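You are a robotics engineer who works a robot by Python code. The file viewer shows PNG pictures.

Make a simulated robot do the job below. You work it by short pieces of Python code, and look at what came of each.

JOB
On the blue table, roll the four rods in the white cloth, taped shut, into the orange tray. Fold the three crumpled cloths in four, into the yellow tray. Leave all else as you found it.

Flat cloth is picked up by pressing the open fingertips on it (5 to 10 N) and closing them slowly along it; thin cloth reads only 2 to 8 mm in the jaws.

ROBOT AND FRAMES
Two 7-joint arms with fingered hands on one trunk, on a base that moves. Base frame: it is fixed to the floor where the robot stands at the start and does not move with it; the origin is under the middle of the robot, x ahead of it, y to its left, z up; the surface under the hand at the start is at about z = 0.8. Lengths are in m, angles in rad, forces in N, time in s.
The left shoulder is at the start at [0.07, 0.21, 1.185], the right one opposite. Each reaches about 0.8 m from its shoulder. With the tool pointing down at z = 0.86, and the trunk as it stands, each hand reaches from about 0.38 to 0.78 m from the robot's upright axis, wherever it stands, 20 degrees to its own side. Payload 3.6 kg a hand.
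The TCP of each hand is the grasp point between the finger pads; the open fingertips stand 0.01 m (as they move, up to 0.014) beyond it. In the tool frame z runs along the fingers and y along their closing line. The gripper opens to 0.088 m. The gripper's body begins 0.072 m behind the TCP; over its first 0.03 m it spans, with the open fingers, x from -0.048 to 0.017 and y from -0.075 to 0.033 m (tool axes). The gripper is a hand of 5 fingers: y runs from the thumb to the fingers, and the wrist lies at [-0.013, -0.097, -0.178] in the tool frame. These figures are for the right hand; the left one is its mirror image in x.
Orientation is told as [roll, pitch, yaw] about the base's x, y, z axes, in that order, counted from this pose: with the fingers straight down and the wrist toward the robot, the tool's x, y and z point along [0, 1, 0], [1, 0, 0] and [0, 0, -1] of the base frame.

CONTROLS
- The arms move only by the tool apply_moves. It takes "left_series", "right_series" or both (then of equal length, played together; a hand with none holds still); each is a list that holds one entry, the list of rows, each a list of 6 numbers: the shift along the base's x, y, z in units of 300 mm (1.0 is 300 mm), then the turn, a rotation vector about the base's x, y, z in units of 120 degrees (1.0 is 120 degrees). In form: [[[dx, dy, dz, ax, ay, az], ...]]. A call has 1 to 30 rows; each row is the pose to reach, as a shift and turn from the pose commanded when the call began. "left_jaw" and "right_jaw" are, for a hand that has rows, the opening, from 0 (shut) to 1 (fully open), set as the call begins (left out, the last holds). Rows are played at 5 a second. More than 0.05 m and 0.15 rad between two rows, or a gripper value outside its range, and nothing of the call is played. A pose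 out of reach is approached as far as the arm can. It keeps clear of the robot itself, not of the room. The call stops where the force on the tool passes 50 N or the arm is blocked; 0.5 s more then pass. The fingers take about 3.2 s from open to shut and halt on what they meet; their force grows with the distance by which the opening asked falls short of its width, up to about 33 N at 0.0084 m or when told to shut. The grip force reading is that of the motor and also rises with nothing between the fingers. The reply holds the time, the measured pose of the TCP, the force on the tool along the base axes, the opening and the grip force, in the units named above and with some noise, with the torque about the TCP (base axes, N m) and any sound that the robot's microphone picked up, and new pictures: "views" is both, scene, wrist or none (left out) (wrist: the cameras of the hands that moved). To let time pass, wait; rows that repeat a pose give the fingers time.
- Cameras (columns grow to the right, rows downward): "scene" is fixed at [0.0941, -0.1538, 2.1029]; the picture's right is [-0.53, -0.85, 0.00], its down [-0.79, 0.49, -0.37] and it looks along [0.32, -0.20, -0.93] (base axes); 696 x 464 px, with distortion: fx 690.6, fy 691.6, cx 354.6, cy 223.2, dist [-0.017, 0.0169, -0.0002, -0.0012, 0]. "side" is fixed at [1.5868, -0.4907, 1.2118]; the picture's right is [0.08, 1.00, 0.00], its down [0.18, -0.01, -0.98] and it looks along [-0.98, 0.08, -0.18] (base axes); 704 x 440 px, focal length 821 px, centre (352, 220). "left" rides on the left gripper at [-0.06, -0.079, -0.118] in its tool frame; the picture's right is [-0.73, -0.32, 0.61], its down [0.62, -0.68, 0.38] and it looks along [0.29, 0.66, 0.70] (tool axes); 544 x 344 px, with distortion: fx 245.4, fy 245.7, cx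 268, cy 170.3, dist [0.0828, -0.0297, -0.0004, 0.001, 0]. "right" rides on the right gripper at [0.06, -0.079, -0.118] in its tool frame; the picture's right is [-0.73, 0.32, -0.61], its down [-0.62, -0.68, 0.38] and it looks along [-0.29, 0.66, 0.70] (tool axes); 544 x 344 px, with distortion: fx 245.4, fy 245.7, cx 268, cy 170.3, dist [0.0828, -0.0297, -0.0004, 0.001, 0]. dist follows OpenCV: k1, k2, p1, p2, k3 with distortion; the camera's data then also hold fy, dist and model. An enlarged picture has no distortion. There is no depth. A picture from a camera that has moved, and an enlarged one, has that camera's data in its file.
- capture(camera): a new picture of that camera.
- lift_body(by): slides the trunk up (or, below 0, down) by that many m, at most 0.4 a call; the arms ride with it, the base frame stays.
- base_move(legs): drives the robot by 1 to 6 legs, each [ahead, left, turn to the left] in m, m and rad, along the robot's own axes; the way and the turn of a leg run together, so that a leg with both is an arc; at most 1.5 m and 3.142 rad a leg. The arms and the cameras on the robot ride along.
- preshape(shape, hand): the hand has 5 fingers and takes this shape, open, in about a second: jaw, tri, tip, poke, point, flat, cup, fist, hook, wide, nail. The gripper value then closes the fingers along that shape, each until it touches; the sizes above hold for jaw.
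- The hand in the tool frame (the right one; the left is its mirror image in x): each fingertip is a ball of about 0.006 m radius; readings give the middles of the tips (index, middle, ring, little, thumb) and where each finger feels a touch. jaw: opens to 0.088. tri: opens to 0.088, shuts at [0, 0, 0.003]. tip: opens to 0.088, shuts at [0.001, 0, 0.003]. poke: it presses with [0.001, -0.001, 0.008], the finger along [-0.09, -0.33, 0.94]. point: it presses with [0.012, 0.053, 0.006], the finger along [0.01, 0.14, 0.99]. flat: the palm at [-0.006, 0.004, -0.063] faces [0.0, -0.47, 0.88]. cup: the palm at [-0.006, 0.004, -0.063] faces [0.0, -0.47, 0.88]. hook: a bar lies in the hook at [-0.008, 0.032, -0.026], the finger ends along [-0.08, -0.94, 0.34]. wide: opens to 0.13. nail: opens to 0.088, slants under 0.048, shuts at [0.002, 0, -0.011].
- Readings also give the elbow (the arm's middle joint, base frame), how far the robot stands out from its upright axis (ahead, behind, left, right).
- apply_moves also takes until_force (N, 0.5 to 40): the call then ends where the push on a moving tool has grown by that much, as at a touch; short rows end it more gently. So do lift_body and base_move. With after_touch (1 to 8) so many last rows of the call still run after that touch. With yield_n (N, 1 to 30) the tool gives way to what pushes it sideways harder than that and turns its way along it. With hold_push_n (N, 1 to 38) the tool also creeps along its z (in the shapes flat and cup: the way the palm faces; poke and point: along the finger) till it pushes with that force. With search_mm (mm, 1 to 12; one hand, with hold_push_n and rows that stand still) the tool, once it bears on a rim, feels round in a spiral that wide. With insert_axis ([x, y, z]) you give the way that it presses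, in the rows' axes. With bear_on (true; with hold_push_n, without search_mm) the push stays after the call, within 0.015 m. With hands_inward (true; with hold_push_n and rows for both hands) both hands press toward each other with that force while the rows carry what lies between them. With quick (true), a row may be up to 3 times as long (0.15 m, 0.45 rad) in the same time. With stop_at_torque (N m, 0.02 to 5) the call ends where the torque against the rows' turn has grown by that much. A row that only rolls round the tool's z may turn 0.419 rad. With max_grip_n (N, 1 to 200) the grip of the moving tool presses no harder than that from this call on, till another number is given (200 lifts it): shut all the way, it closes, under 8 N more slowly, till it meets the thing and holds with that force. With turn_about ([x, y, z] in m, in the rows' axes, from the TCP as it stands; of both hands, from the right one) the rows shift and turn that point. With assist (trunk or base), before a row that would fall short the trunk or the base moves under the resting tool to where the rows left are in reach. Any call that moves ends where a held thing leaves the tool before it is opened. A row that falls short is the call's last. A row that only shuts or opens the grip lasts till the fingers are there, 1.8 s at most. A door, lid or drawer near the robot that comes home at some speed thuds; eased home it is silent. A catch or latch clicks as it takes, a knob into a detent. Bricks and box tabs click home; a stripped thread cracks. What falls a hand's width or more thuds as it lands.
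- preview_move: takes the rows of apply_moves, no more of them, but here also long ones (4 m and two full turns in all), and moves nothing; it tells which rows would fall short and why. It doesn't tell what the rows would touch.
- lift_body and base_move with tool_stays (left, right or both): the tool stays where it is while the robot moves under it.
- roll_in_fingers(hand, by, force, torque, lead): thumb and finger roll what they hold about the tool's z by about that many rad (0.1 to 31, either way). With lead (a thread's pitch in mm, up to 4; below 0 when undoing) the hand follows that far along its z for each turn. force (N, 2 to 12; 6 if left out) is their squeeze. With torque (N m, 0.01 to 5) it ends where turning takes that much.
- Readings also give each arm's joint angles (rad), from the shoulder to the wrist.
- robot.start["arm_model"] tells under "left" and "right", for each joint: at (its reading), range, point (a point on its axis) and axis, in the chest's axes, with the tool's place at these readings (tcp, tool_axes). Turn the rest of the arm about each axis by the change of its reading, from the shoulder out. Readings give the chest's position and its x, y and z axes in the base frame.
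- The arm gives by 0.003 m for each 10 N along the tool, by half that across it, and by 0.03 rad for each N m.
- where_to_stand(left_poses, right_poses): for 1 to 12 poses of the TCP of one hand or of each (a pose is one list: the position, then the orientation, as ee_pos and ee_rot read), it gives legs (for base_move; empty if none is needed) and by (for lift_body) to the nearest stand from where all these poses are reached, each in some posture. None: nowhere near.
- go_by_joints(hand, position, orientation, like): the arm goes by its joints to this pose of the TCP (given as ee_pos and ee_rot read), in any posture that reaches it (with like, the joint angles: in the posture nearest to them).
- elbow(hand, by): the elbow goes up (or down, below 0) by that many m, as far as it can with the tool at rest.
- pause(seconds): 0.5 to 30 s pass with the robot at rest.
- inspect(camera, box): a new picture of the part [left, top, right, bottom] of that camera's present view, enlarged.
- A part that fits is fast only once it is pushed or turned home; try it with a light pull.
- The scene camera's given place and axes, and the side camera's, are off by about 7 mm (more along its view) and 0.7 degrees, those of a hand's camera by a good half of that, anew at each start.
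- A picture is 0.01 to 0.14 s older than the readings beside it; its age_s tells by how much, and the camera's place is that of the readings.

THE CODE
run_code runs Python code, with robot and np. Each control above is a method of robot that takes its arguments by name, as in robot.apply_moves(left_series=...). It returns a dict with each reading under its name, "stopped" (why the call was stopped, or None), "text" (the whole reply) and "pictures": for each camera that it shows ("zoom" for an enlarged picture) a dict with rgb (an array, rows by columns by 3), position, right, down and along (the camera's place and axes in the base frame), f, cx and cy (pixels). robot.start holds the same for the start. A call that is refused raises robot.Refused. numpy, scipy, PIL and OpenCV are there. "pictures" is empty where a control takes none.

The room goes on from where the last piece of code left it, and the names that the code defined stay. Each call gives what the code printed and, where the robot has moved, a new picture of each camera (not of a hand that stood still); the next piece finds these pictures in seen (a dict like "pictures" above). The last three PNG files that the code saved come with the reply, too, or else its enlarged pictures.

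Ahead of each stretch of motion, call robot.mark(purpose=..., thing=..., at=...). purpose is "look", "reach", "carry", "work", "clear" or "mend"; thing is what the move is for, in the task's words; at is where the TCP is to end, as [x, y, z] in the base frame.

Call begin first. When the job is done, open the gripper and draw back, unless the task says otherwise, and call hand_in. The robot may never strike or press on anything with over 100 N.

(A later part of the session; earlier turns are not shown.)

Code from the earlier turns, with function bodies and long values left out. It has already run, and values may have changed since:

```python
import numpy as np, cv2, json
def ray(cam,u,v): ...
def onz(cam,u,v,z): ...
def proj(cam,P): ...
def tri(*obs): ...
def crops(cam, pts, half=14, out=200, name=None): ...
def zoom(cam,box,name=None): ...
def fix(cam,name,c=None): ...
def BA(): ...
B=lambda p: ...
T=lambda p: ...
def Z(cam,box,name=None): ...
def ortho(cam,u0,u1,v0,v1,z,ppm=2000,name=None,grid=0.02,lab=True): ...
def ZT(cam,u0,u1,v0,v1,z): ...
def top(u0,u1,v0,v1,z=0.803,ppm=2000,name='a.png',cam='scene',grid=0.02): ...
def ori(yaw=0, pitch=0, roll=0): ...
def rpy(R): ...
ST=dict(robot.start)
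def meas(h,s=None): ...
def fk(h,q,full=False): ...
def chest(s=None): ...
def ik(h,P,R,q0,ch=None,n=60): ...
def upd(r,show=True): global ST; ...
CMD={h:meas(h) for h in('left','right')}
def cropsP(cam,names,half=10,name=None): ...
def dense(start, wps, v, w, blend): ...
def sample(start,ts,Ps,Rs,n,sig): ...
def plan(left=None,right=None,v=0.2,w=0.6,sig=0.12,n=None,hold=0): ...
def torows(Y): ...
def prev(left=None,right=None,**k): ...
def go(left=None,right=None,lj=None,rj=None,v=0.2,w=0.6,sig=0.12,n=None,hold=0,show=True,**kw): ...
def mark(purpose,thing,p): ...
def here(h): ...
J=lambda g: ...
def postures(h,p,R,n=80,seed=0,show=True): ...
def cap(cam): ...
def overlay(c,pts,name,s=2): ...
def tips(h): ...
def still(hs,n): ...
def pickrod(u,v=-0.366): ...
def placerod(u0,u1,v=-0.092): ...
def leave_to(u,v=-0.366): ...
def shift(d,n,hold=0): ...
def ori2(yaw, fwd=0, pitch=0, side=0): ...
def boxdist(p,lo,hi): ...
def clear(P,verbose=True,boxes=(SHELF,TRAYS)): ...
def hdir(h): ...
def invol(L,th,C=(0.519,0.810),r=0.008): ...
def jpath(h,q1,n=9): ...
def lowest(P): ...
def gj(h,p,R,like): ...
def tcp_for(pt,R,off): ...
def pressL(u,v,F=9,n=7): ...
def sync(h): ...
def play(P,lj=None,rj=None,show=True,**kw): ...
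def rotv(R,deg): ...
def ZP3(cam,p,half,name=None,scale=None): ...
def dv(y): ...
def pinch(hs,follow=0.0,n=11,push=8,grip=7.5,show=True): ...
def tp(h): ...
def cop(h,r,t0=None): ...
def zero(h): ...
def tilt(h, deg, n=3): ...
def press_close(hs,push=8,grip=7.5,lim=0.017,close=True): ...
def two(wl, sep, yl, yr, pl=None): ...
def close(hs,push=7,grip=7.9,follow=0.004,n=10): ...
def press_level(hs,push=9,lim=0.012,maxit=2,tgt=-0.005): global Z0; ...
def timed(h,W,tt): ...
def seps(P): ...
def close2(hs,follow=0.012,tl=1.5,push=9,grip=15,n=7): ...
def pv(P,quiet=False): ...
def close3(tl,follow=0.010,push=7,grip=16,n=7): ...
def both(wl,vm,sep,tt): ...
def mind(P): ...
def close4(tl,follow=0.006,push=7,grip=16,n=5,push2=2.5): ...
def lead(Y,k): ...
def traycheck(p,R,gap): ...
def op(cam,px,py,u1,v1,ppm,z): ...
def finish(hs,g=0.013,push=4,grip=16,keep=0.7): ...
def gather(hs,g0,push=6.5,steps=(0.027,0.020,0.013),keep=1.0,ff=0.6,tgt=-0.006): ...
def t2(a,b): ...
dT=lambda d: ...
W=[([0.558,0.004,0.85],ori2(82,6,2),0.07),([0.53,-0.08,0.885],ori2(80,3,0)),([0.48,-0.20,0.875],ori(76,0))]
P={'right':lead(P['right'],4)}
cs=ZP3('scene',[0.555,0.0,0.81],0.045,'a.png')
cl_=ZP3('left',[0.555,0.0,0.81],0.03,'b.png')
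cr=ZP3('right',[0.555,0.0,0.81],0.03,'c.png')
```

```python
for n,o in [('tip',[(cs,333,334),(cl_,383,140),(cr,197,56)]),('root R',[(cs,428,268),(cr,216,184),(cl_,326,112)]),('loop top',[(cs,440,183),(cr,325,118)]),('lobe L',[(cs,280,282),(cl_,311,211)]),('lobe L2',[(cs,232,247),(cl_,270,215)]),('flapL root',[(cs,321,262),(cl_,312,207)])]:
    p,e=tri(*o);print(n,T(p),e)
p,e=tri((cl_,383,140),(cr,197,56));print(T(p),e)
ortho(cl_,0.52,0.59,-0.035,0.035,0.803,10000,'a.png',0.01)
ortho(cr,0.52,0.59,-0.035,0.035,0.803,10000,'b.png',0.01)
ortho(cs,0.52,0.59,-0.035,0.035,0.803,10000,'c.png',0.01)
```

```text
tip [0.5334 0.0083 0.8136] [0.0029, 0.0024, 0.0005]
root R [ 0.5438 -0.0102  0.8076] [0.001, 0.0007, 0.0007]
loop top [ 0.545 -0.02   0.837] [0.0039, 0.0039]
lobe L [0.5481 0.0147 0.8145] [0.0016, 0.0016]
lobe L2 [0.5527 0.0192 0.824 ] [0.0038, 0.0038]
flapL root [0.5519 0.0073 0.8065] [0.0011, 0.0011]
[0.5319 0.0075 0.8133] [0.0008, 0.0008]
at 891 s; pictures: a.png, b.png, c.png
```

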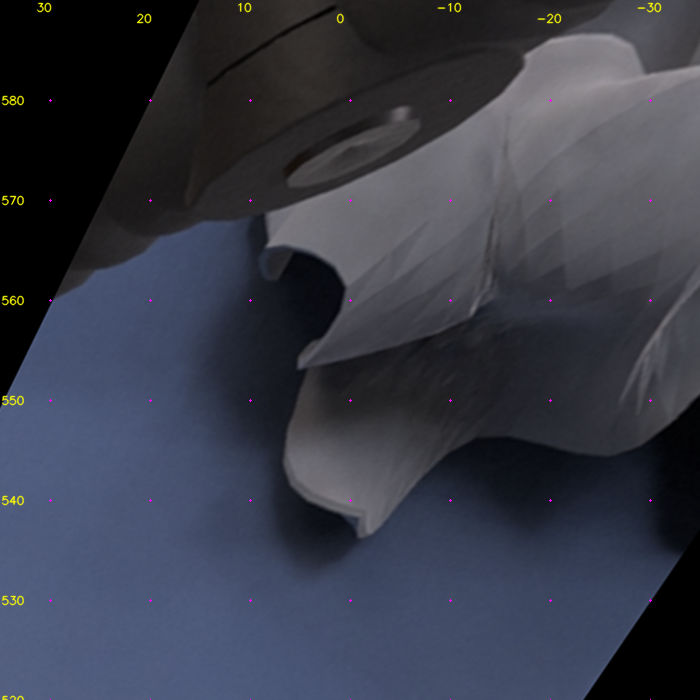

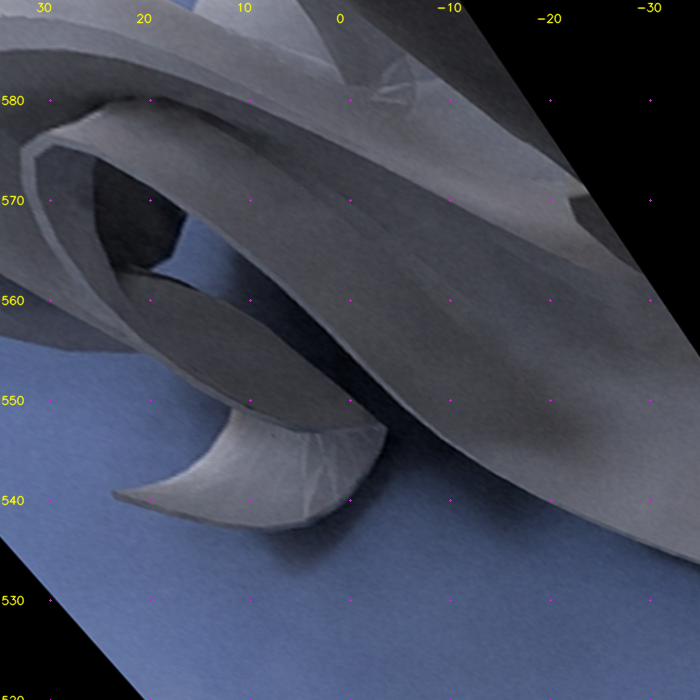

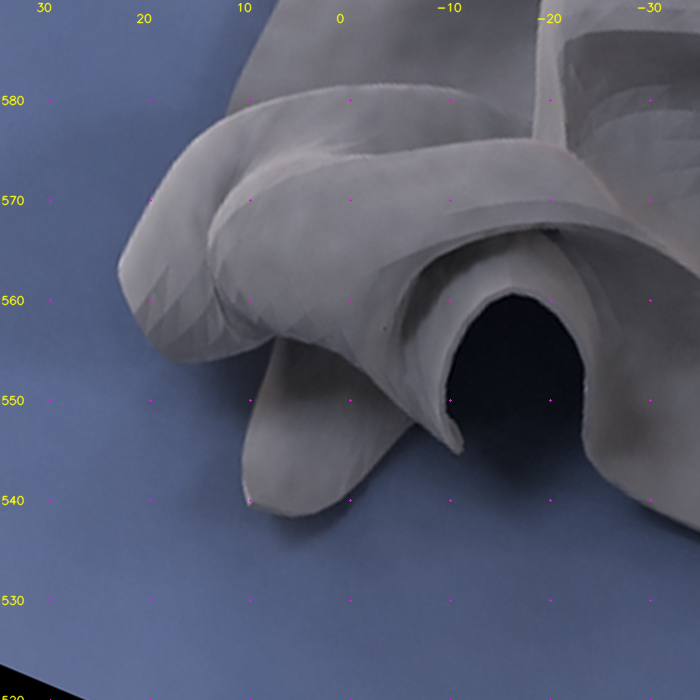

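```python
crr=ZP3('right',[0.52,-0.16,0.80],0.06);ortho(crr,0.48,0.58,-0.22,-0.10,0.801,6000,'c.png',0.01)
RL=ori(-86,-8);gl=0.036;offL=(0,-(gl/2+0.006),0.002)
RR=ori(73,-0.8);gr=0.052;offR=(0,-(gr/2+0.006),0.002)
pl=tcp_for([0.532,0.002,0.838],RL,offL);pr=tcp_for([0.517,-0.178,0.823],RR,offR)
print(pl,pr)
P=plan(left=[([0.515,0.03,0.885],ori(-83,-6)),(pl,RL,0.08)],right=[(pr,RR,0.06)],v=0.13)
ok=pv(P);print(mind(P))
if ok:
    mark('reach','grey cloth',pl)
    play(P,lj=J(gl),rj=J(gr))
    print(tp('left'),tp('right'),mind(still(['left','right'],1)))
    cl_=ZP3('left',[0.542,0.0,0.812],0.035,'a.png')
    cr=ZP3('right',[0.52,-0.155,0.805],0.06);ortho(cr,0.48,0.58,-0.22,-0.10,0.801,6000,'b.png',0.01)
```

```text
[ 0.5336 -0.0214  0.8433] [ 0.5263 -0.1474  0.8254]
['every row is in reach'] 11
left shelf clearance (np.float64(0.078), 10, 0) ik err 0.0001 q [ 1.23  0.71 -1.38  1.54  1.9  -0.96 -0.9 ] elbow [0.3163 0.2901 1.026 ]
right shelf clearance (np.float64(0.105), 10, 0) ik err 0.0002 q [ 1.53  0.64 -1.84  1.65  1.76 -0.65 -0.39] elbow [ 0.3413 -0.4696  1.0883]
hands apart 0.005 10
left table clearance (np.float64(0.044), 10, 5)
right table clearance (np.float64(0.021), 10, 5)
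[0.23  0.208 0.18  0.152 0.126 0.104 0.087 0.07  0.053 0.04  0.036]
t=893.8 stop=None
  l [ 0.5333 -0.021   0.8434] ypr [-85.6  -7.9  -0. ] F [ 0.  -0.2 -0.4] gap 0.0348 grip 0.1
  r [ 0.5273 -0.1467  0.8251] ypr [72.8 -0.8  0.4] F [-0.3  0.1  0.5] gap 0.0520 grip 0.1
[[ 0.5299 -0.0458  0.8425]
 [ 0.545  -0.0438  0.8441]
 [ 0.5582 -0.0436  0.8467]
 [ 0.5693 -0.0417  0.8569]
 [ 0.532   0.0029  0.8377]] [[ 0.532  -0.115   0.8224]
 [ 0.5448 -0.1184  0.8219]
 [ 0.5586 -0.1222  0.8251]
 [ 0.5712 -0.1257  0.8357]
 [ 0.5172 -0.1776  0.8217]] [0.027]
at 894 s; pictures: scene, right, left, side, c.png, a.png, b.png
```

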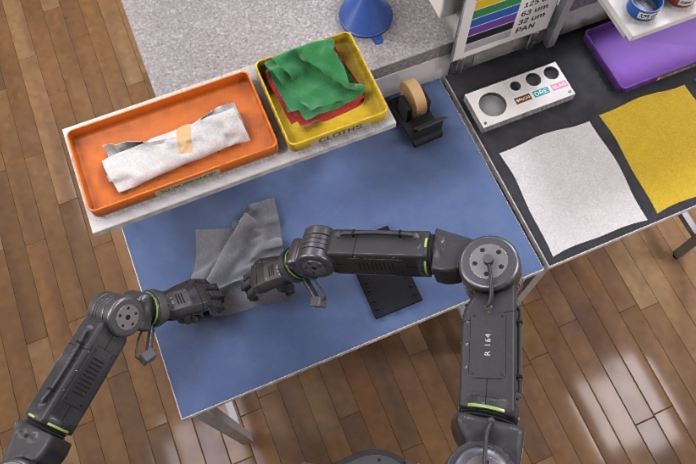

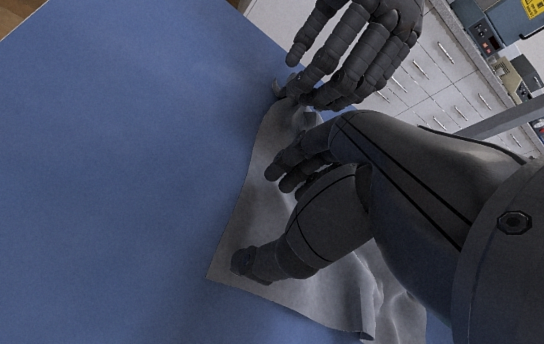

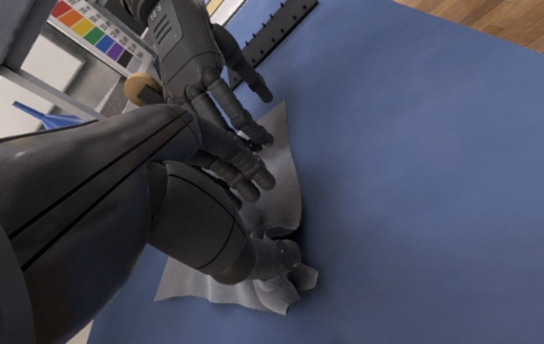

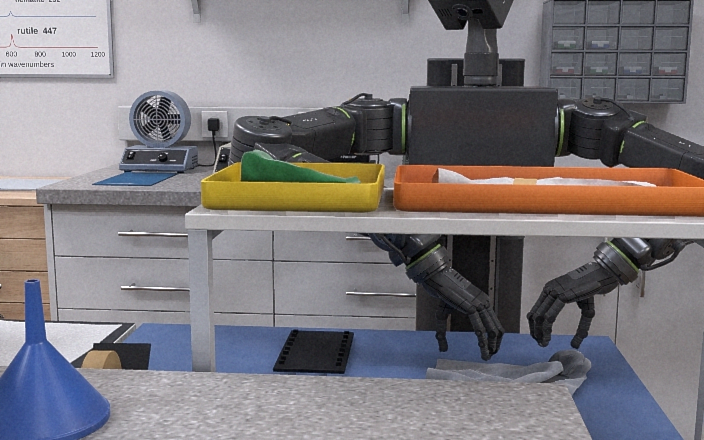

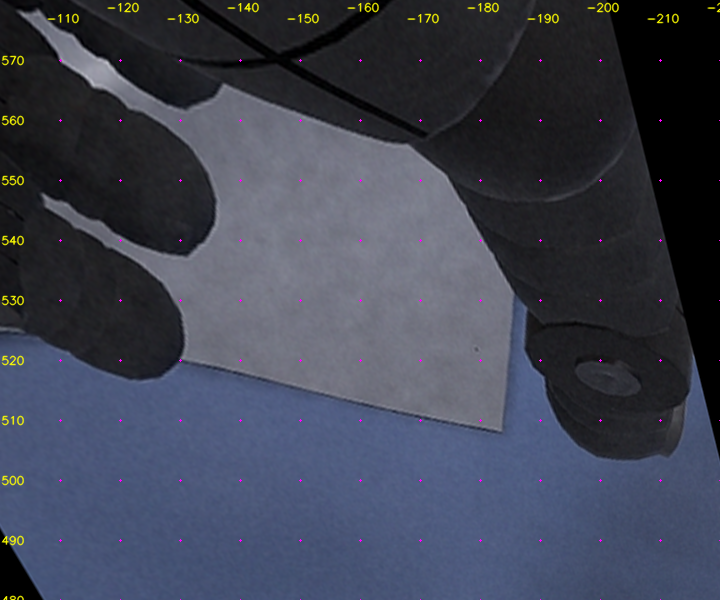

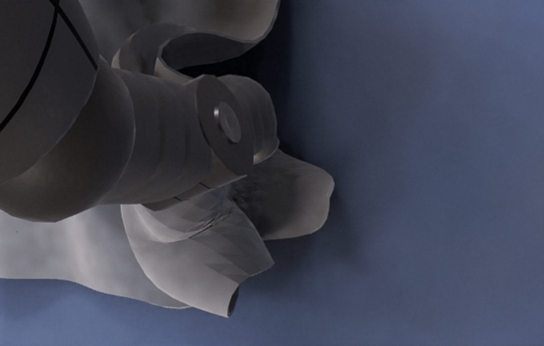

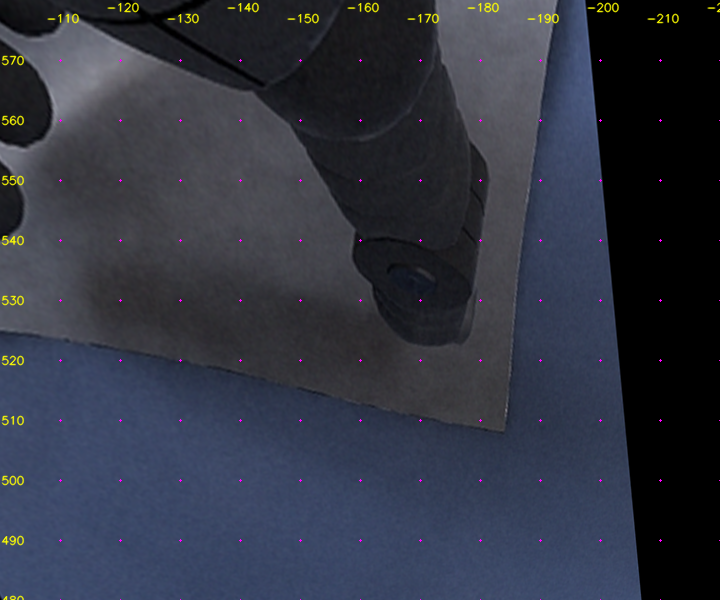

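```python
pl1=tcp_for([0.5375,0.0005,0.817],RL,offL);pl2=tcp_for([0.5400,0.0005,0.8095],RL,offL)
pr2=np.array([0.5285,-0.1455,0.8125])
P=plan(left=[(pl1,RL,0.04),(pl2,RL,0.025)],right=[(pr2,RR,0.02)],v=0.05)
mark('reach','grey cloth',pl2)
play(P,show=False)
zl=zero('left')
r=play(still(['left'],4),hold_push_n=4.5)
print(tp('left'),r.get('left_touch'),T(np.array(r['left_ft_force'])-zl[0]))
cl_=ZP3('left',[0.542,-0.005,0.812],0.035,'a.png')
cr=ZP3('right',[0.545,-0.01,0.815],0.04,'b.png')
```

```text
t=896.5 stop=None
  l [ 0.5417 -0.0234  0.8137] ypr [-86.1  -7.8   0. ] F [-0.4  0.8  5.8] gap 0.0360 grip 0.0
  r [ 0.5279 -0.1454  0.8124] ypr [72.8 -0.8  0.3] F [-0.6  0.4  0.2] gap 0.0520 grip 0.0
   ['left_touch: [-, -, -, -, [-0.0027, -0.0286, 0.0101]]']
[[ 0.5381 -0.0481  0.8127]
 [ 0.5532 -0.0463  0.8143]
 [ 0.5664 -0.0462  0.8169]
 [ 0.5775 -0.0445  0.8271]
 [ 0.5411  0.0013  0.8082]] [None, None, None, None, [-0.0027, -0.0286, 0.0101]] [-0.0631  1.003   5.3   ]
at 897 s; pictures: scene, right, left, side, a.png, b.png
```

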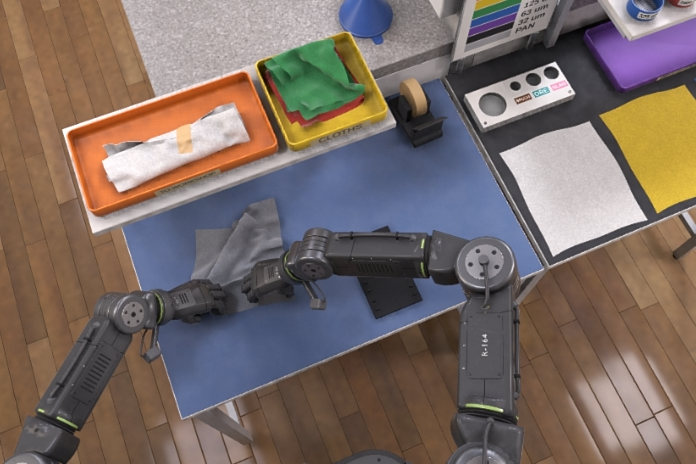

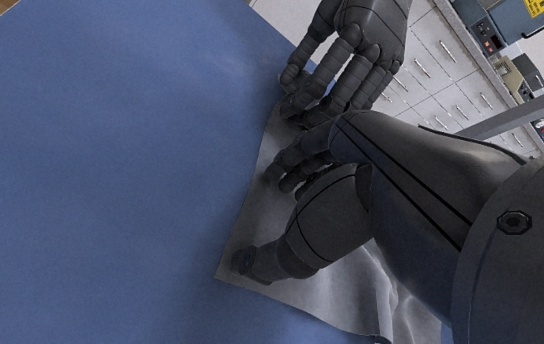

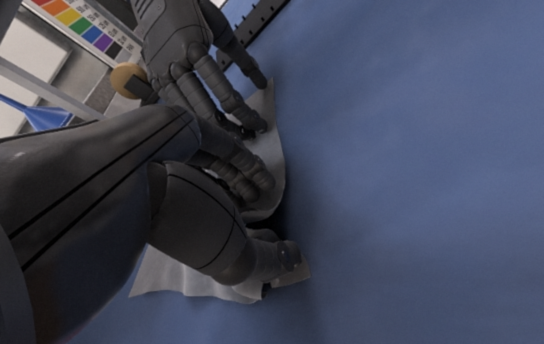

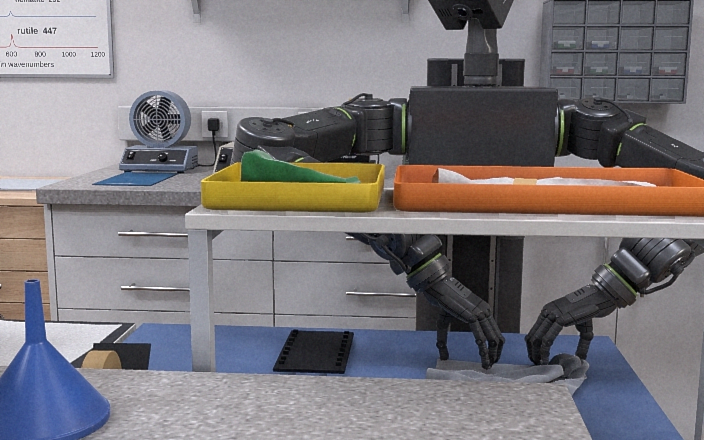

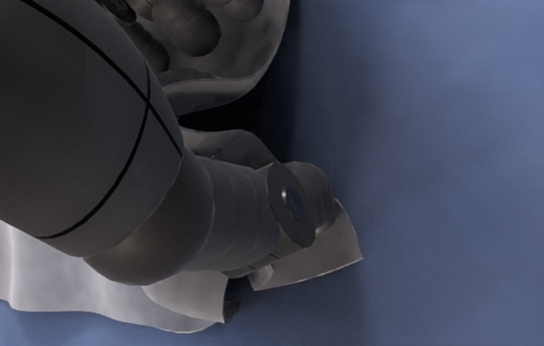

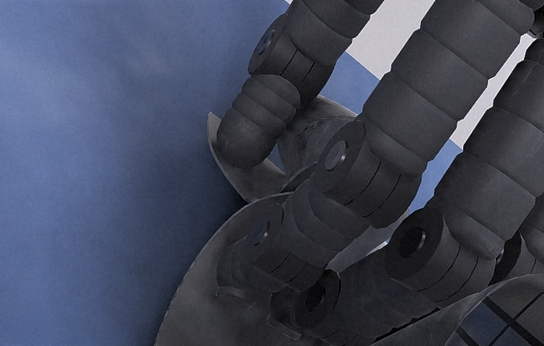

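```python
mark('reach','grey cloth',[0.526,-0.152,0.812])
press_level(['right'],push=7,tgt=-0.008)
r=play(still(['right'],3),rj=J(0.026),hold_push_n=7,max_grip_n=16)
print(tp('right'))
ZP3('right',[0.53,-0.14,0.81],0.05,'a.png')
ZP3('left',[0.54,-0.02,0.812],0.05,'b.png')
ZP3('side',[0.54,-0.08,0.83],0.08,'c.png')
```

```text
cop {'right': (array([ 0.0127, -0.0129]), np.float64(-8.1))} [None]
t=899.3 stop=None
  l [ 0.5416 -0.0229  0.8139] ypr [-86.1  -7.8   0.1] F [1.3 0.1 5. ] gap 0.0354 grip 0.0
  r [ 0.528  -0.1441  0.8095] ypr [72.8 -1.   0.3] F [1.7 2.  6.7] gap 0.0162 grip 0.1
   ['left_touch: [-, -, -, -, [-0.0026, -0.028, 0.0101]]']
[[ 0.5265 -0.1332  0.8065]
 [ 0.5403 -0.1335  0.808 ]
 [ 0.5519 -0.1414  0.8092]
 [ 0.5653 -0.1445  0.8189]
 [ 0.524  -0.1521  0.8081]]
at 900 s; pictures: scene, right, side, a.png, b.png, c.png
```

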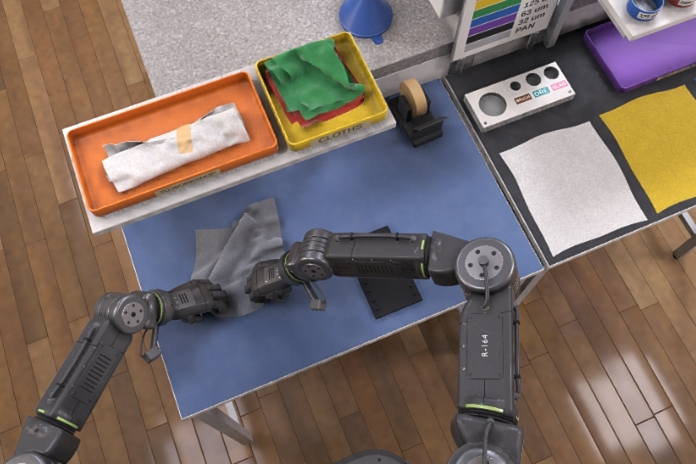

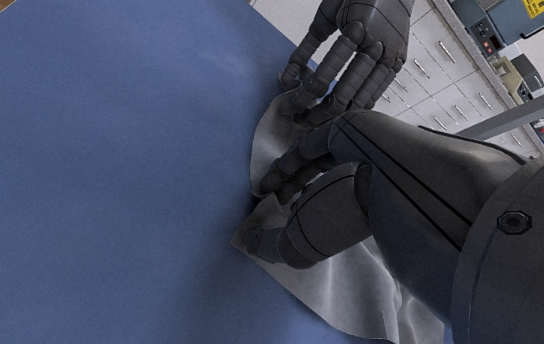

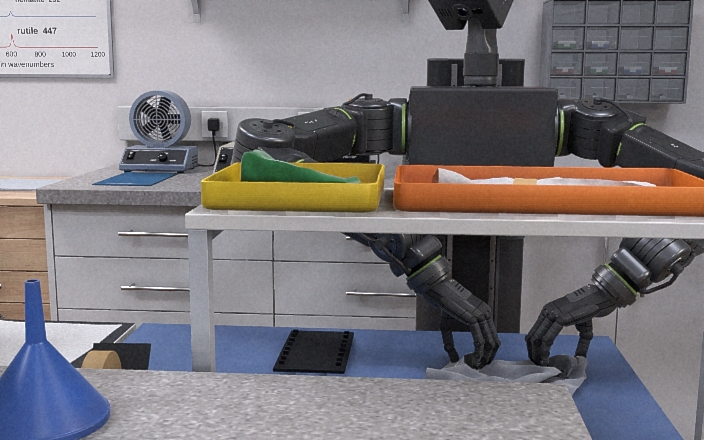

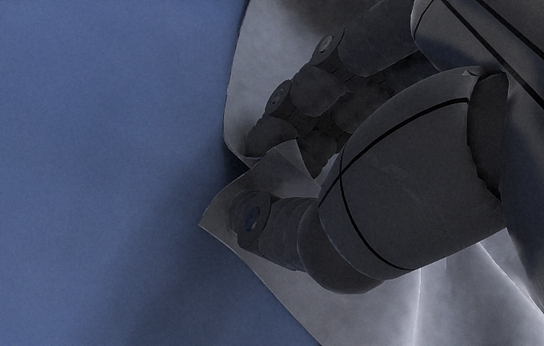

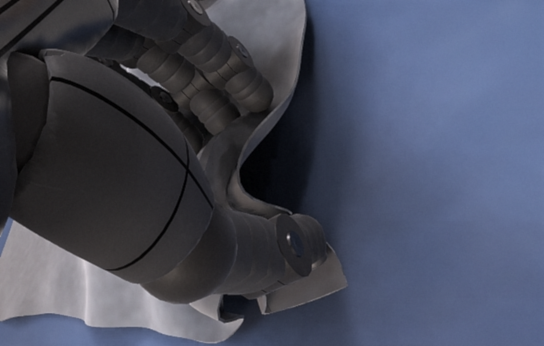

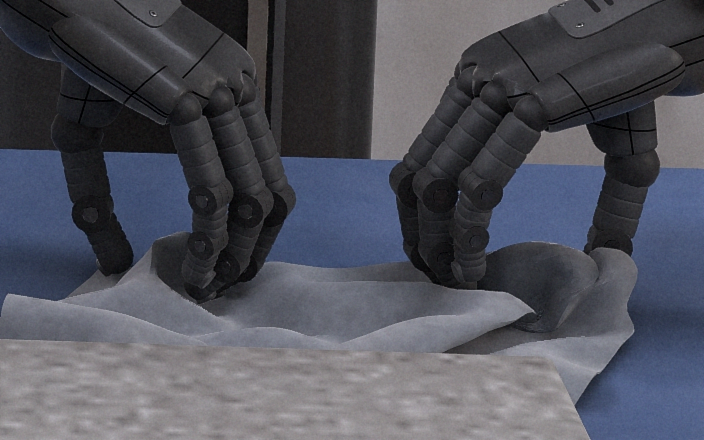

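```python
r=play(still(['right'],5),rj=0,hold_push_n=2.5,max_grip_n=16)
print(tp('right'))
p=here('right')
P=plan(right=[(p+[-0.002,-0.004,0.010],RR,0.04),(p+[-0.008,-0.026,0.012],RR,0.04)],v=0.05)
mark('work','grey cloth',p+[-0.008,-0.026,0.012])
r=play(P)
ZP3('right',[0.53,-0.14,0.81],0.06,'a.png')
ZP3('left',[0.54,-0.03,0.812],0.06,'b.png')
ZP3('side',[0.54,-0.08,0.83],0.08,'c.png')
```

```text
t=906.7 stop=None
  l [ 0.5418 -0.023   0.8135] ypr [-86.1  -7.8   0. ] F [1.  0.7 4. ] gap 0.0360 grip 0.1
  r [ 0.5279 -0.1449  0.8108] ypr [72.8 -0.7  0.3] F [0.3 1.  3.3] gap 0.0252 grip 0.1
   ['left_touch: [-, -, -, -, [-0.0032, -0.0278, 0.0105]]']
[[ 0.5291 -0.1254  0.8076]
 [ 0.5422 -0.1293  0.8088]
 [ 0.5561 -0.1331  0.8103]
 [ 0.5686 -0.1368  0.8205]
 [ 0.522  -0.1622  0.8073]]
t=908.2 stop=stopped in row 4 (right hand): the held thing left the tool; the commanded pose is now the measured one
  l [ 0.5419 -0.0229  0.8144] ypr [-86.2  -7.6   0. ] F [-0.5 -0.5  0.2] gap 0.0348 grip 0.0
  r [ 0.5245 -0.1541  0.8195] ypr [72.8 -0.8  0.4] F [ 0.4  0.6 -0.2] gap 0.0264 grip 0.2
   ['stopped in row 4 (right hand): the held thing left the tool; the commanded pose is now the measured one']
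at 909 s; pictures: scene, right, side, a.png, b.png, c.png
```

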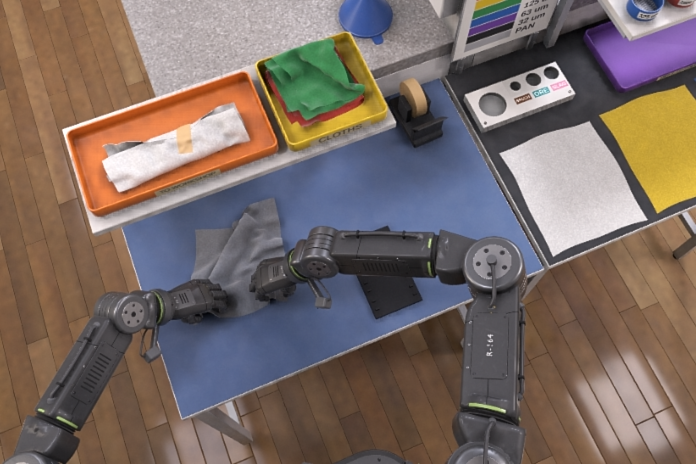

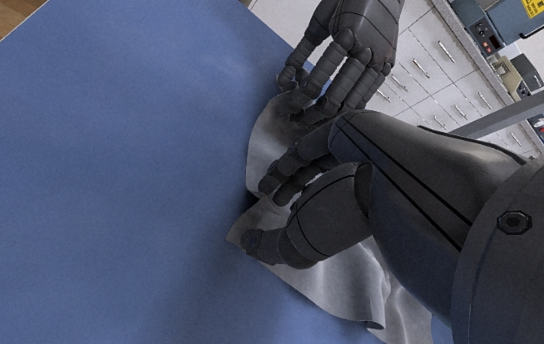

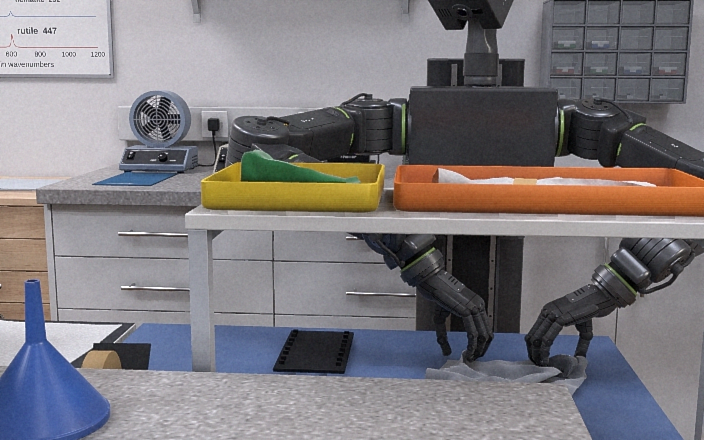

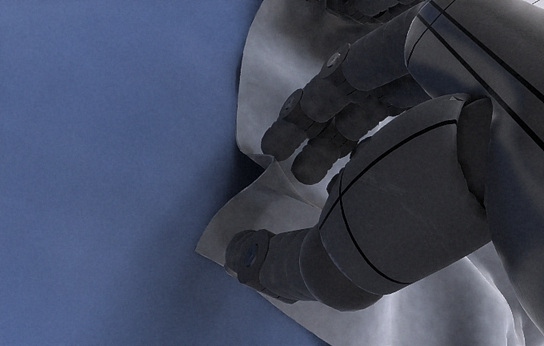

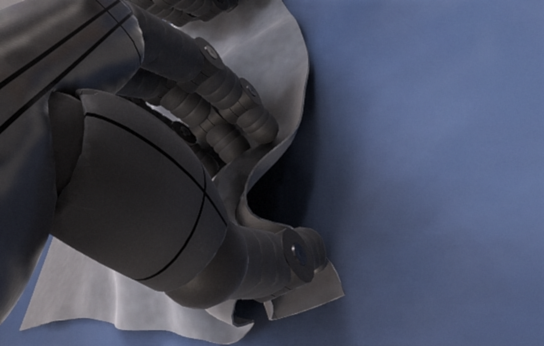

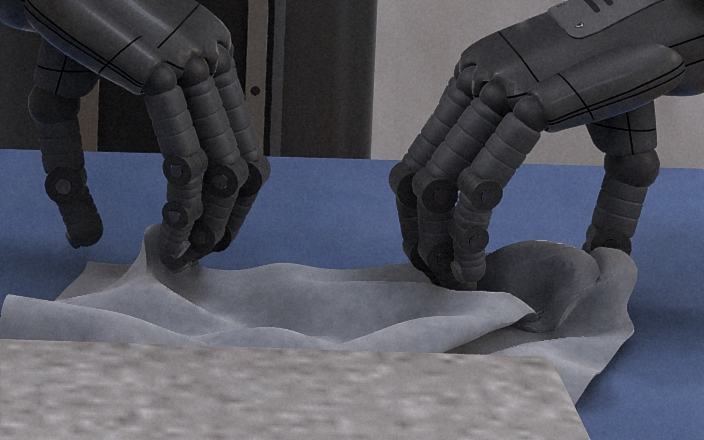

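```python
print(ST['text'])
print(J(0.026),J(0.052))
cr=ZP3('right',[0.525,-0.15,0.81],0.04,'a.png')
ortho(cr,0.49,0.58,-0.20,-0.10,0.803,7000,'b.png',0.01)
cs=top(0.48,0.62,-0.22,0.04,z=0.803,ppm=3500,name='c.png')
```

```text
clock: 908.2
left_ee_pos: [0.5311, -0.1103, 0.8144]
left_ee_rot: [0.0, -0.133, -1.667]
left_ft_force: [-0.6, -0.4, 0.2]
left_ft_torque: [0.09, -0.07, 0.04]
left_finger_gap: 0.0348
left_grip_force: 0.0
left_shape: jaw
left_fingertips: [[-0.0053, 0.0241, 0.0043], [0.0099, 0.0235, 0.0026], [0.0231, 0.0247, 0.0001], [0.0343, 0.0251, -0.0101], [-0.0022, -0.0235, 0.0019]]
left_joint angles: [1.197, 0.684, -1.405, 1.473, 1.909, -0.932, -0.963]
left_elbow: [0.359, 0.225, 1.017]
right_ee_pos: [0.4927, -0.2369, 0.8195]
right_ee_rot: [0.007, -0.014, 1.108]
right_ft_force: [0.5, 0.5, -0.2]
right_ft_torque: [-0.03, 0.08, 0.05]
right_finger_gap: 0.0264
right_grip_force: 0.2
right_shape: jaw
right_fingertips: [[0.0046, 0.0189, 0.0035], [-0.0091, 0.0191, 0.0022], [-0.0235, 0.0196, 0.0006], [-0.0364, 0.0199, -0.0096], [0.0005, -0.0205, 0.0034]]
right_joint angles: [1.52, 0.656, -1.843, 1.672, 1.747, -0.644, -0.387]
right_elbow: [0.256, -0.525, 1.085]
right joints allow a turn about the tool's z of: [0.175, -1.222]
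trunk travel left (down, up): [-0.642, 0.298]
robot x, y, heading: [-0.012, -0.1046, -0.16]
stands out: [0.59, 0.27, 0.45, 0.45]
chest position: [-0.0048, -0.1025, 1.1056]
chest axes: [[0.9869, -0.1611, -0.0035], [0.1611, 0.9869, 0.0], [0.0035, -0.0005, 1.0]]
stopped in row 4 (right hand): the held thing left the tool; the commanded pose is now the measured one
0.29545454545454547 0.5909090909090909
at 912 s; pictures: a.png, b.png, c.png
```

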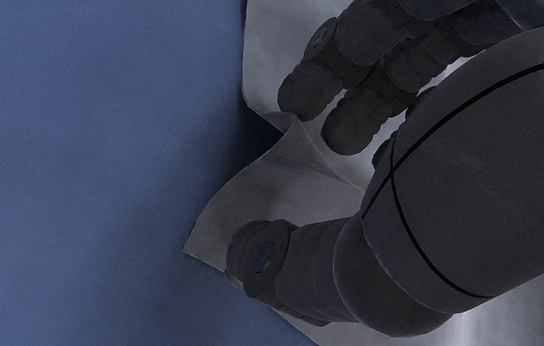

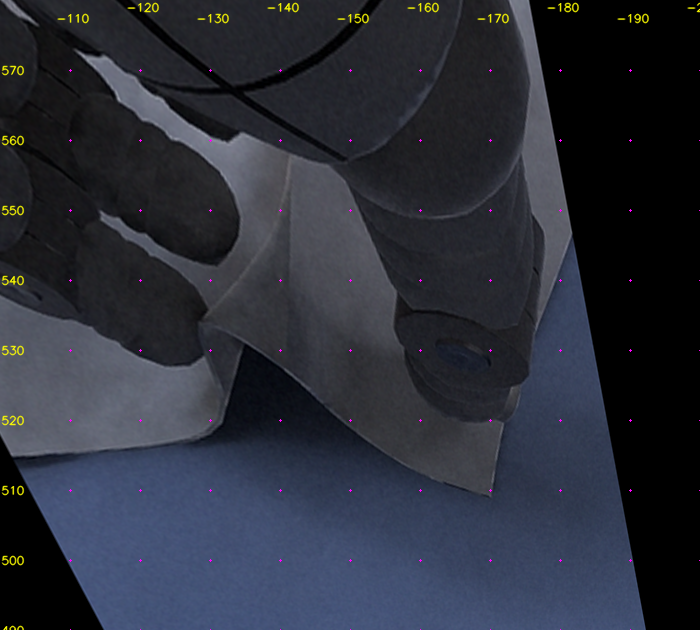

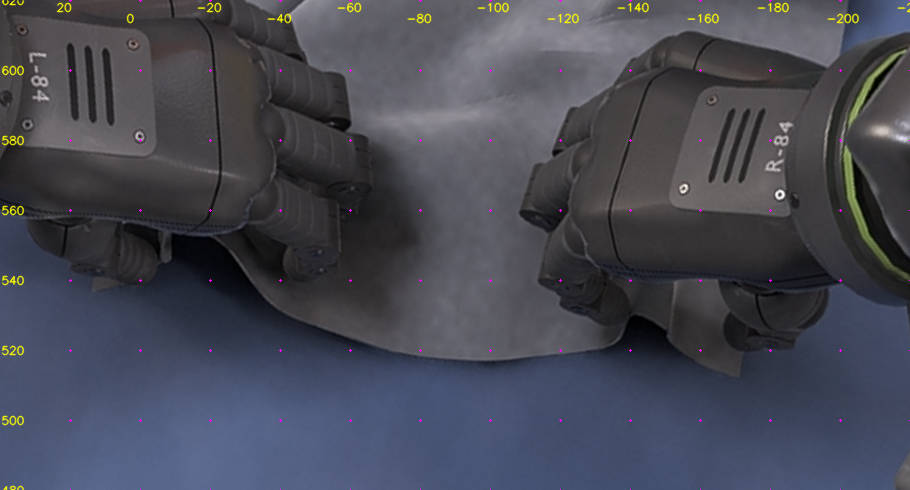

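```python
mark('mend','grey cloth',[0.5275,-0.143,0.811])
P=plan(right=[([0.527,-0.1445,0.8165],RR,0.03),([0.5275,-0.143,0.8118],RR,0.02)],left=[(here('left')+[0,0,-0.0015],CMD['left'][1],0.01)],v=0.03)
r=play(P)
r=play(still(['right'],4),rj=0,hold_push_n=3,max_grip_n=16)
print(r['text'].split('\n')[-2:],tp('right'))
ZP3('right',[0.525,-0.145,0.81],0.04,'a.png')
ZP3('side',[0.54,-0.08,0.83],0.08,'c.png')
```

```text
t=913.1 stop=None
  l [ 0.5417 -0.0235  0.8137] ypr [-86.1  -7.7  -0. ] F [ 0.6 -0.1  4. ] gap 0.0360 grip 0.1
  r [ 0.5274 -0.1435  0.8124] ypr [72.8 -0.8  0.4] F [-0.4  0.3  0.1] gap 0.0264 grip 0.0
t=914.3 stop=None
  l [ 0.5416 -0.023   0.8142] ypr [-86.1  -7.6   0. ] F [ 0.1 -0.8  3.8] gap 0.0342 grip 0.1
  r [ 0.5272 -0.1432  0.8106] ypr [72.8 -0.7  0.3] F [ 0.  -0.3  4. ] gap 0.0265 grip 0.1
['chest position: [-0.0058, -0.1023, 1.1058]', 'chest axes: [[0.987, -0.161, -0.0026], [0.161, 0.987, 0.0], [0.0025, -0.0004, 1.0]]'] [[ 0.5284 -0.1237  0.8074]
 [ 0.5416 -0.1276  0.8086]
 [ 0.5555 -0.1314  0.8101]
 [ 0.5679 -0.1351  0.8203]
 [ 0.5221 -0.1612  0.8087]]
at 914 s; pictures: scene, right, side, a.png, c.png
```

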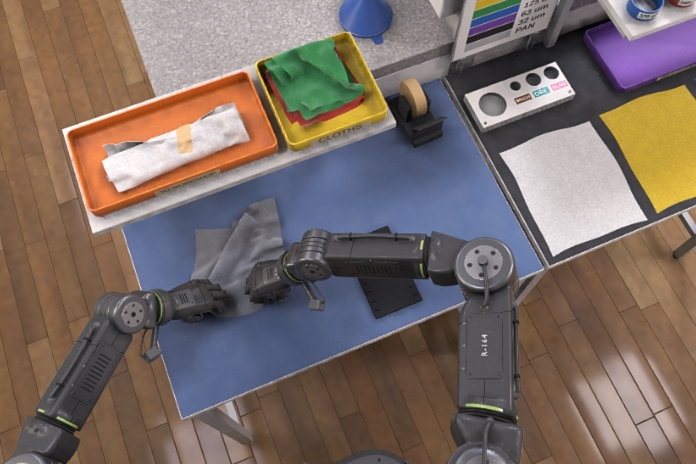

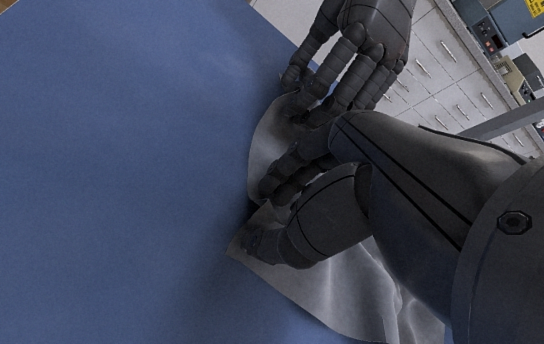

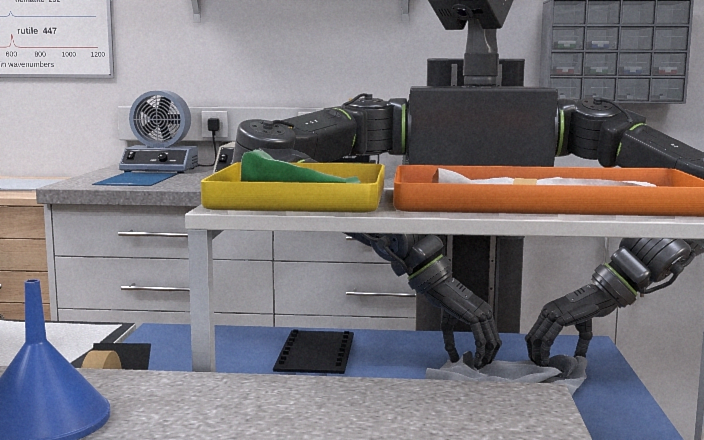

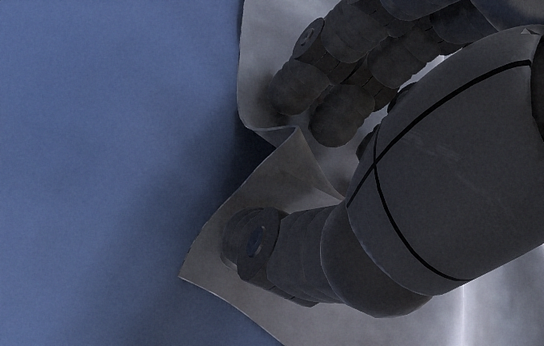

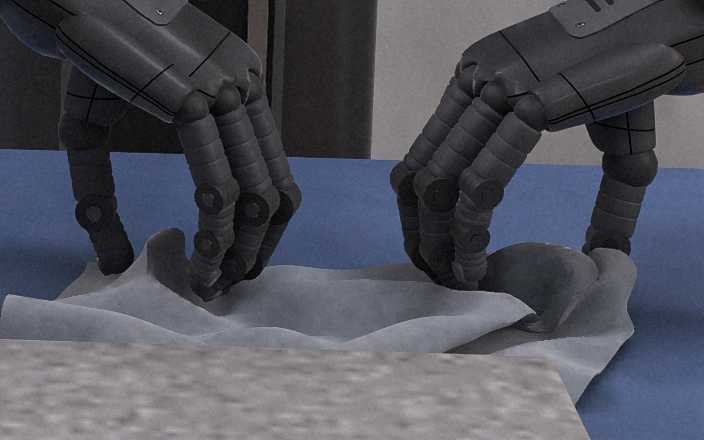

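```python
r=play({'right':shift(dT([0,0,0.001]),1,4)},rj=0,max_grip_n=16)
print(r['text'])
print(tp('right'))
ZP3('right',[0.525,-0.145,0.81],0.04,'a.png')
ZP3('side',[0.54,-0.08,0.83],0.08,'c.png')
```

```text
t=915.6 stop=None
  l [ 0.5418 -0.0232  0.8138] ypr [-86.1  -7.6   0. ] F [ 0.1 -1.1  3. ] gap 0.0359 grip 0.0
  r [ 0.5273 -0.1433  0.8107] ypr [72.8 -0.7  0.4] F [0.4 0.2 2.1] gap 0.0269 grip 0.1
clock: 915.6
left_ee_pos: [0.5309, -0.1105, 0.8138]
left_ee_rot: [0.0, -0.133, -1.665]
left_ft_force: [-0.1, -1.1, 3.0]
left_mean force: [0.06, -1.03, 3.41]
left_ft_torque: [0.16, -0.08, 0.03]
left_finger_gap: 0.0359
left_grip_force: 0.0
left_shape: jaw
left_fingertips: [[-0.0053, 0.0241, 0.0043], [0.0099, 0.0235, 0.0026], [0.0231, 0.0247, 0.0001], [0.0343, 0.0251, -0.0101], [0.0001, -0.0246, 0.0021]]
left_joint angles: [1.196, 0.682, -1.405, 1.471, 1.908, -0.932, -0.965]
left_elbow: [0.359, 0.225, 1.017]
right_ee_pos: [0.4972, -0.2267, 0.8107]
right_ee_rot: [0.007, -0.012, 1.108]
right_ft_force: [0.4, 0.1, 2.1]
right_mean force: [-0.04, -0.43, 2.56]
right_ft_torque: [-0.06, -0.01, 0.03]
right_finger_gap: 0.0269
right_grip_force: 0.1
right_shape: jaw
right_fingertips: [[0.0046, 0.0189, 0.0035], [-0.0091, 0.0191, 0.0022], [-0.0235, 0.0196, 0.0006], [-0.0364, 0.0199, -0.0096], [-0.0002, -0.0202, 0.0019]]
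right_joint angles: [1.499, 0.616, -1.841, 1.637, 1.731, -0.632, -0.377]
right_elbow: [0.264, -0.516, 1.079]
right joints allow a turn about the tool's z of: [0.175, -1.222]
trunk travel left (down, up): [-0.642, 0.298]
robot x, y, heading: [-0.0119, -0.1046, -0.16]
stands out: [0.59, 0.27, 0.45, 0.44]
chest position: [-0.0053, -0.1024, 1.1057]
chest axes: [[0.987, -0.161, -0.003], [0.161, 0.987, 0.0], [0.003, -0.0005, 1.0]]
[[ 0.5285 -0.1238  0.8075]
 [ 0.5417 -0.1277  0.8087]
 [ 0.5556 -0.1315  0.8102]
 [ 0.568  -0.1352  0.8203]
 [ 0.5215 -0.1626  0.8086]]
at 916 s; pictures: scene, side, a.png, c.png
```

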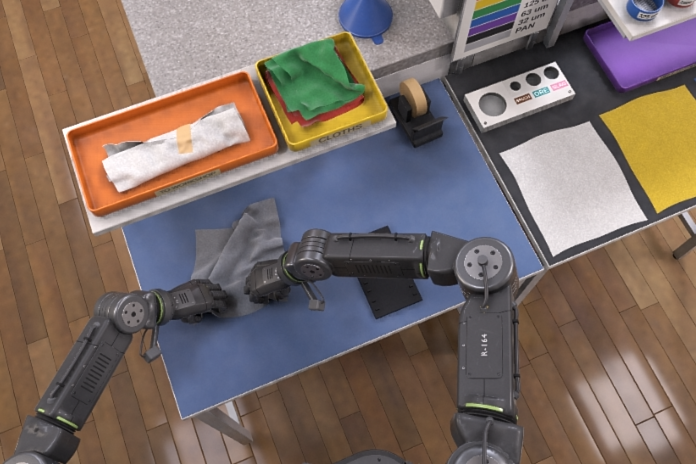

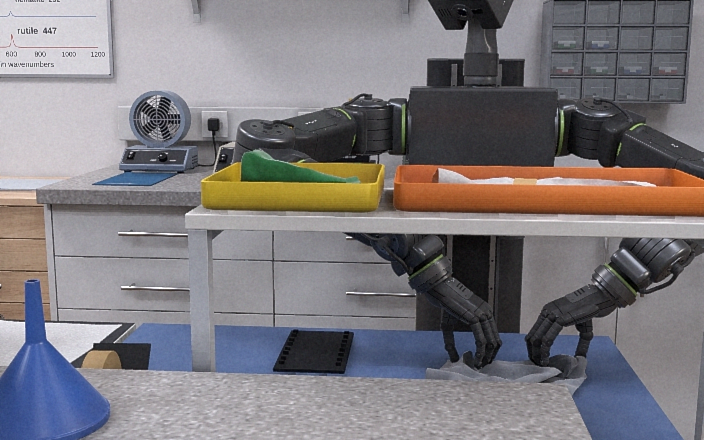

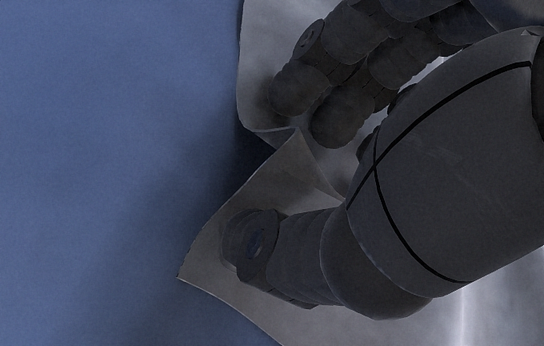

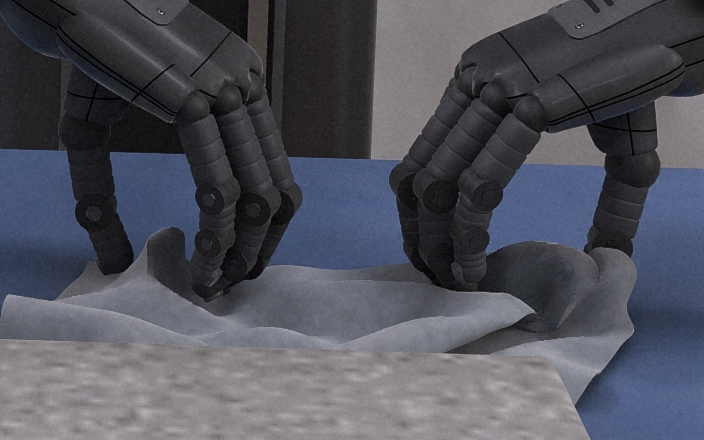

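```python
r=play(still(['right'],2),rj=J(0.014),max_grip_n=16)
print(r['right_fingertips'])
```

```text
t=921.2 stop=None
  l [ 0.5418 -0.0232  0.8141] ypr [-86.1  -7.6   0. ] F [ 0.4 -1.6  3.6] gap 0.0348 grip 0.1
  r [ 0.5271 -0.1433  0.8109] ypr [72.8 -0.7  0.4] F [0.1 0.6 2.5] gap 0.0262 grip 0.0
[[0.0046, 0.0189, 0.0035], [-0.0091, 0.0191, 0.0022], [-0.0235, 0.0196, 0.0006], [-0.0364, 0.0199, -0.0096], [-0.0006, -0.0196, 0.0026]]
at 921 s; pictures: scene, side
```

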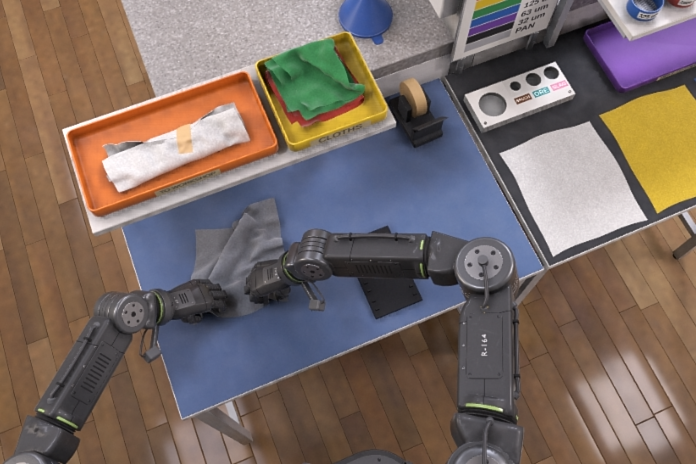

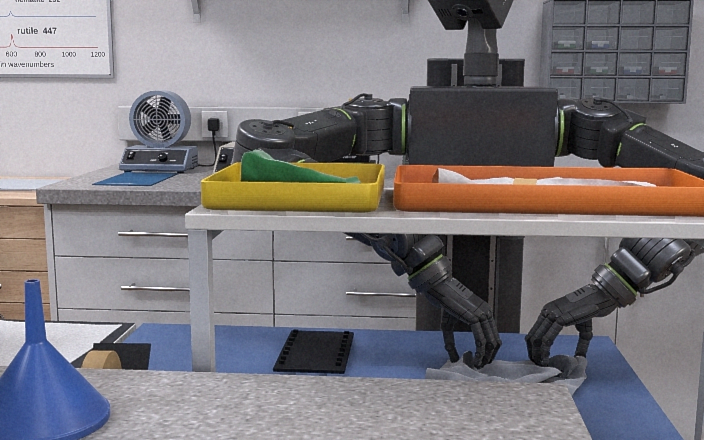

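```python
r=play({'right':shift(dT([0,0,0.002]),1,1)},rj=J(0.033))
print(r['right_fingertips'])
if r['right_finger_gap']>0.030:
    r=play({'right':shift(dT([0,0,-0.002]),1,1)},show=False)
    r=play(still(['right'],5),rj=0,hold_push_n=2.5,max_grip_n=16)
    print(r['right_fingertips'])
ZP3('right',[0.525,-0.145,0.81],0.04,'a.png')
ZP3('side',[0.54,-0.08,0.83],0.08,'c.png')
```

```text
t=922.0 stop=None
  l [ 0.5417 -0.0234  0.814 ] ypr [-86.1  -7.6   0. ] F [-0.  -1.7  3.2] gap 0.0357 grip 0.1
  r [ 0.5271 -0.143   0.8123] ypr [72.8 -0.8  0.4] F [-0.1  0.2 -0.3] gap 0.0321 grip 0.3
[[0.0048, 0.0215, 0.003], [-0.0087, 0.0219, 0.0044], [-0.0229, 0.0232, 0.0005], [-0.0363, 0.024, -0.01], [-0.0008, -0.0244, 0.0029]]
t=925.5 stop=None
  l [ 0.5417 -0.0234  0.814 ] ypr [-86.1  -7.6   0. ] F [ 0.1 -1.8  3.3] gap 0.0354 grip 0.0
  r [ 0.5272 -0.143   0.8114] ypr [72.8 -0.8  0.3] F [-0.1 -0.3  2. ] gap 0.0000 grip 16.5
[[0.0059, -0.0001, 0.0031], [-0.0115, -0.0005, 0.004], [-0.0228, -0.0023, 0.0001], [-0.0348, 0.0008, -0.0103], [0.0, -0.0071, 0.0031]]
at 926 s; pictures: scene, right, side, a.png, c.png
```

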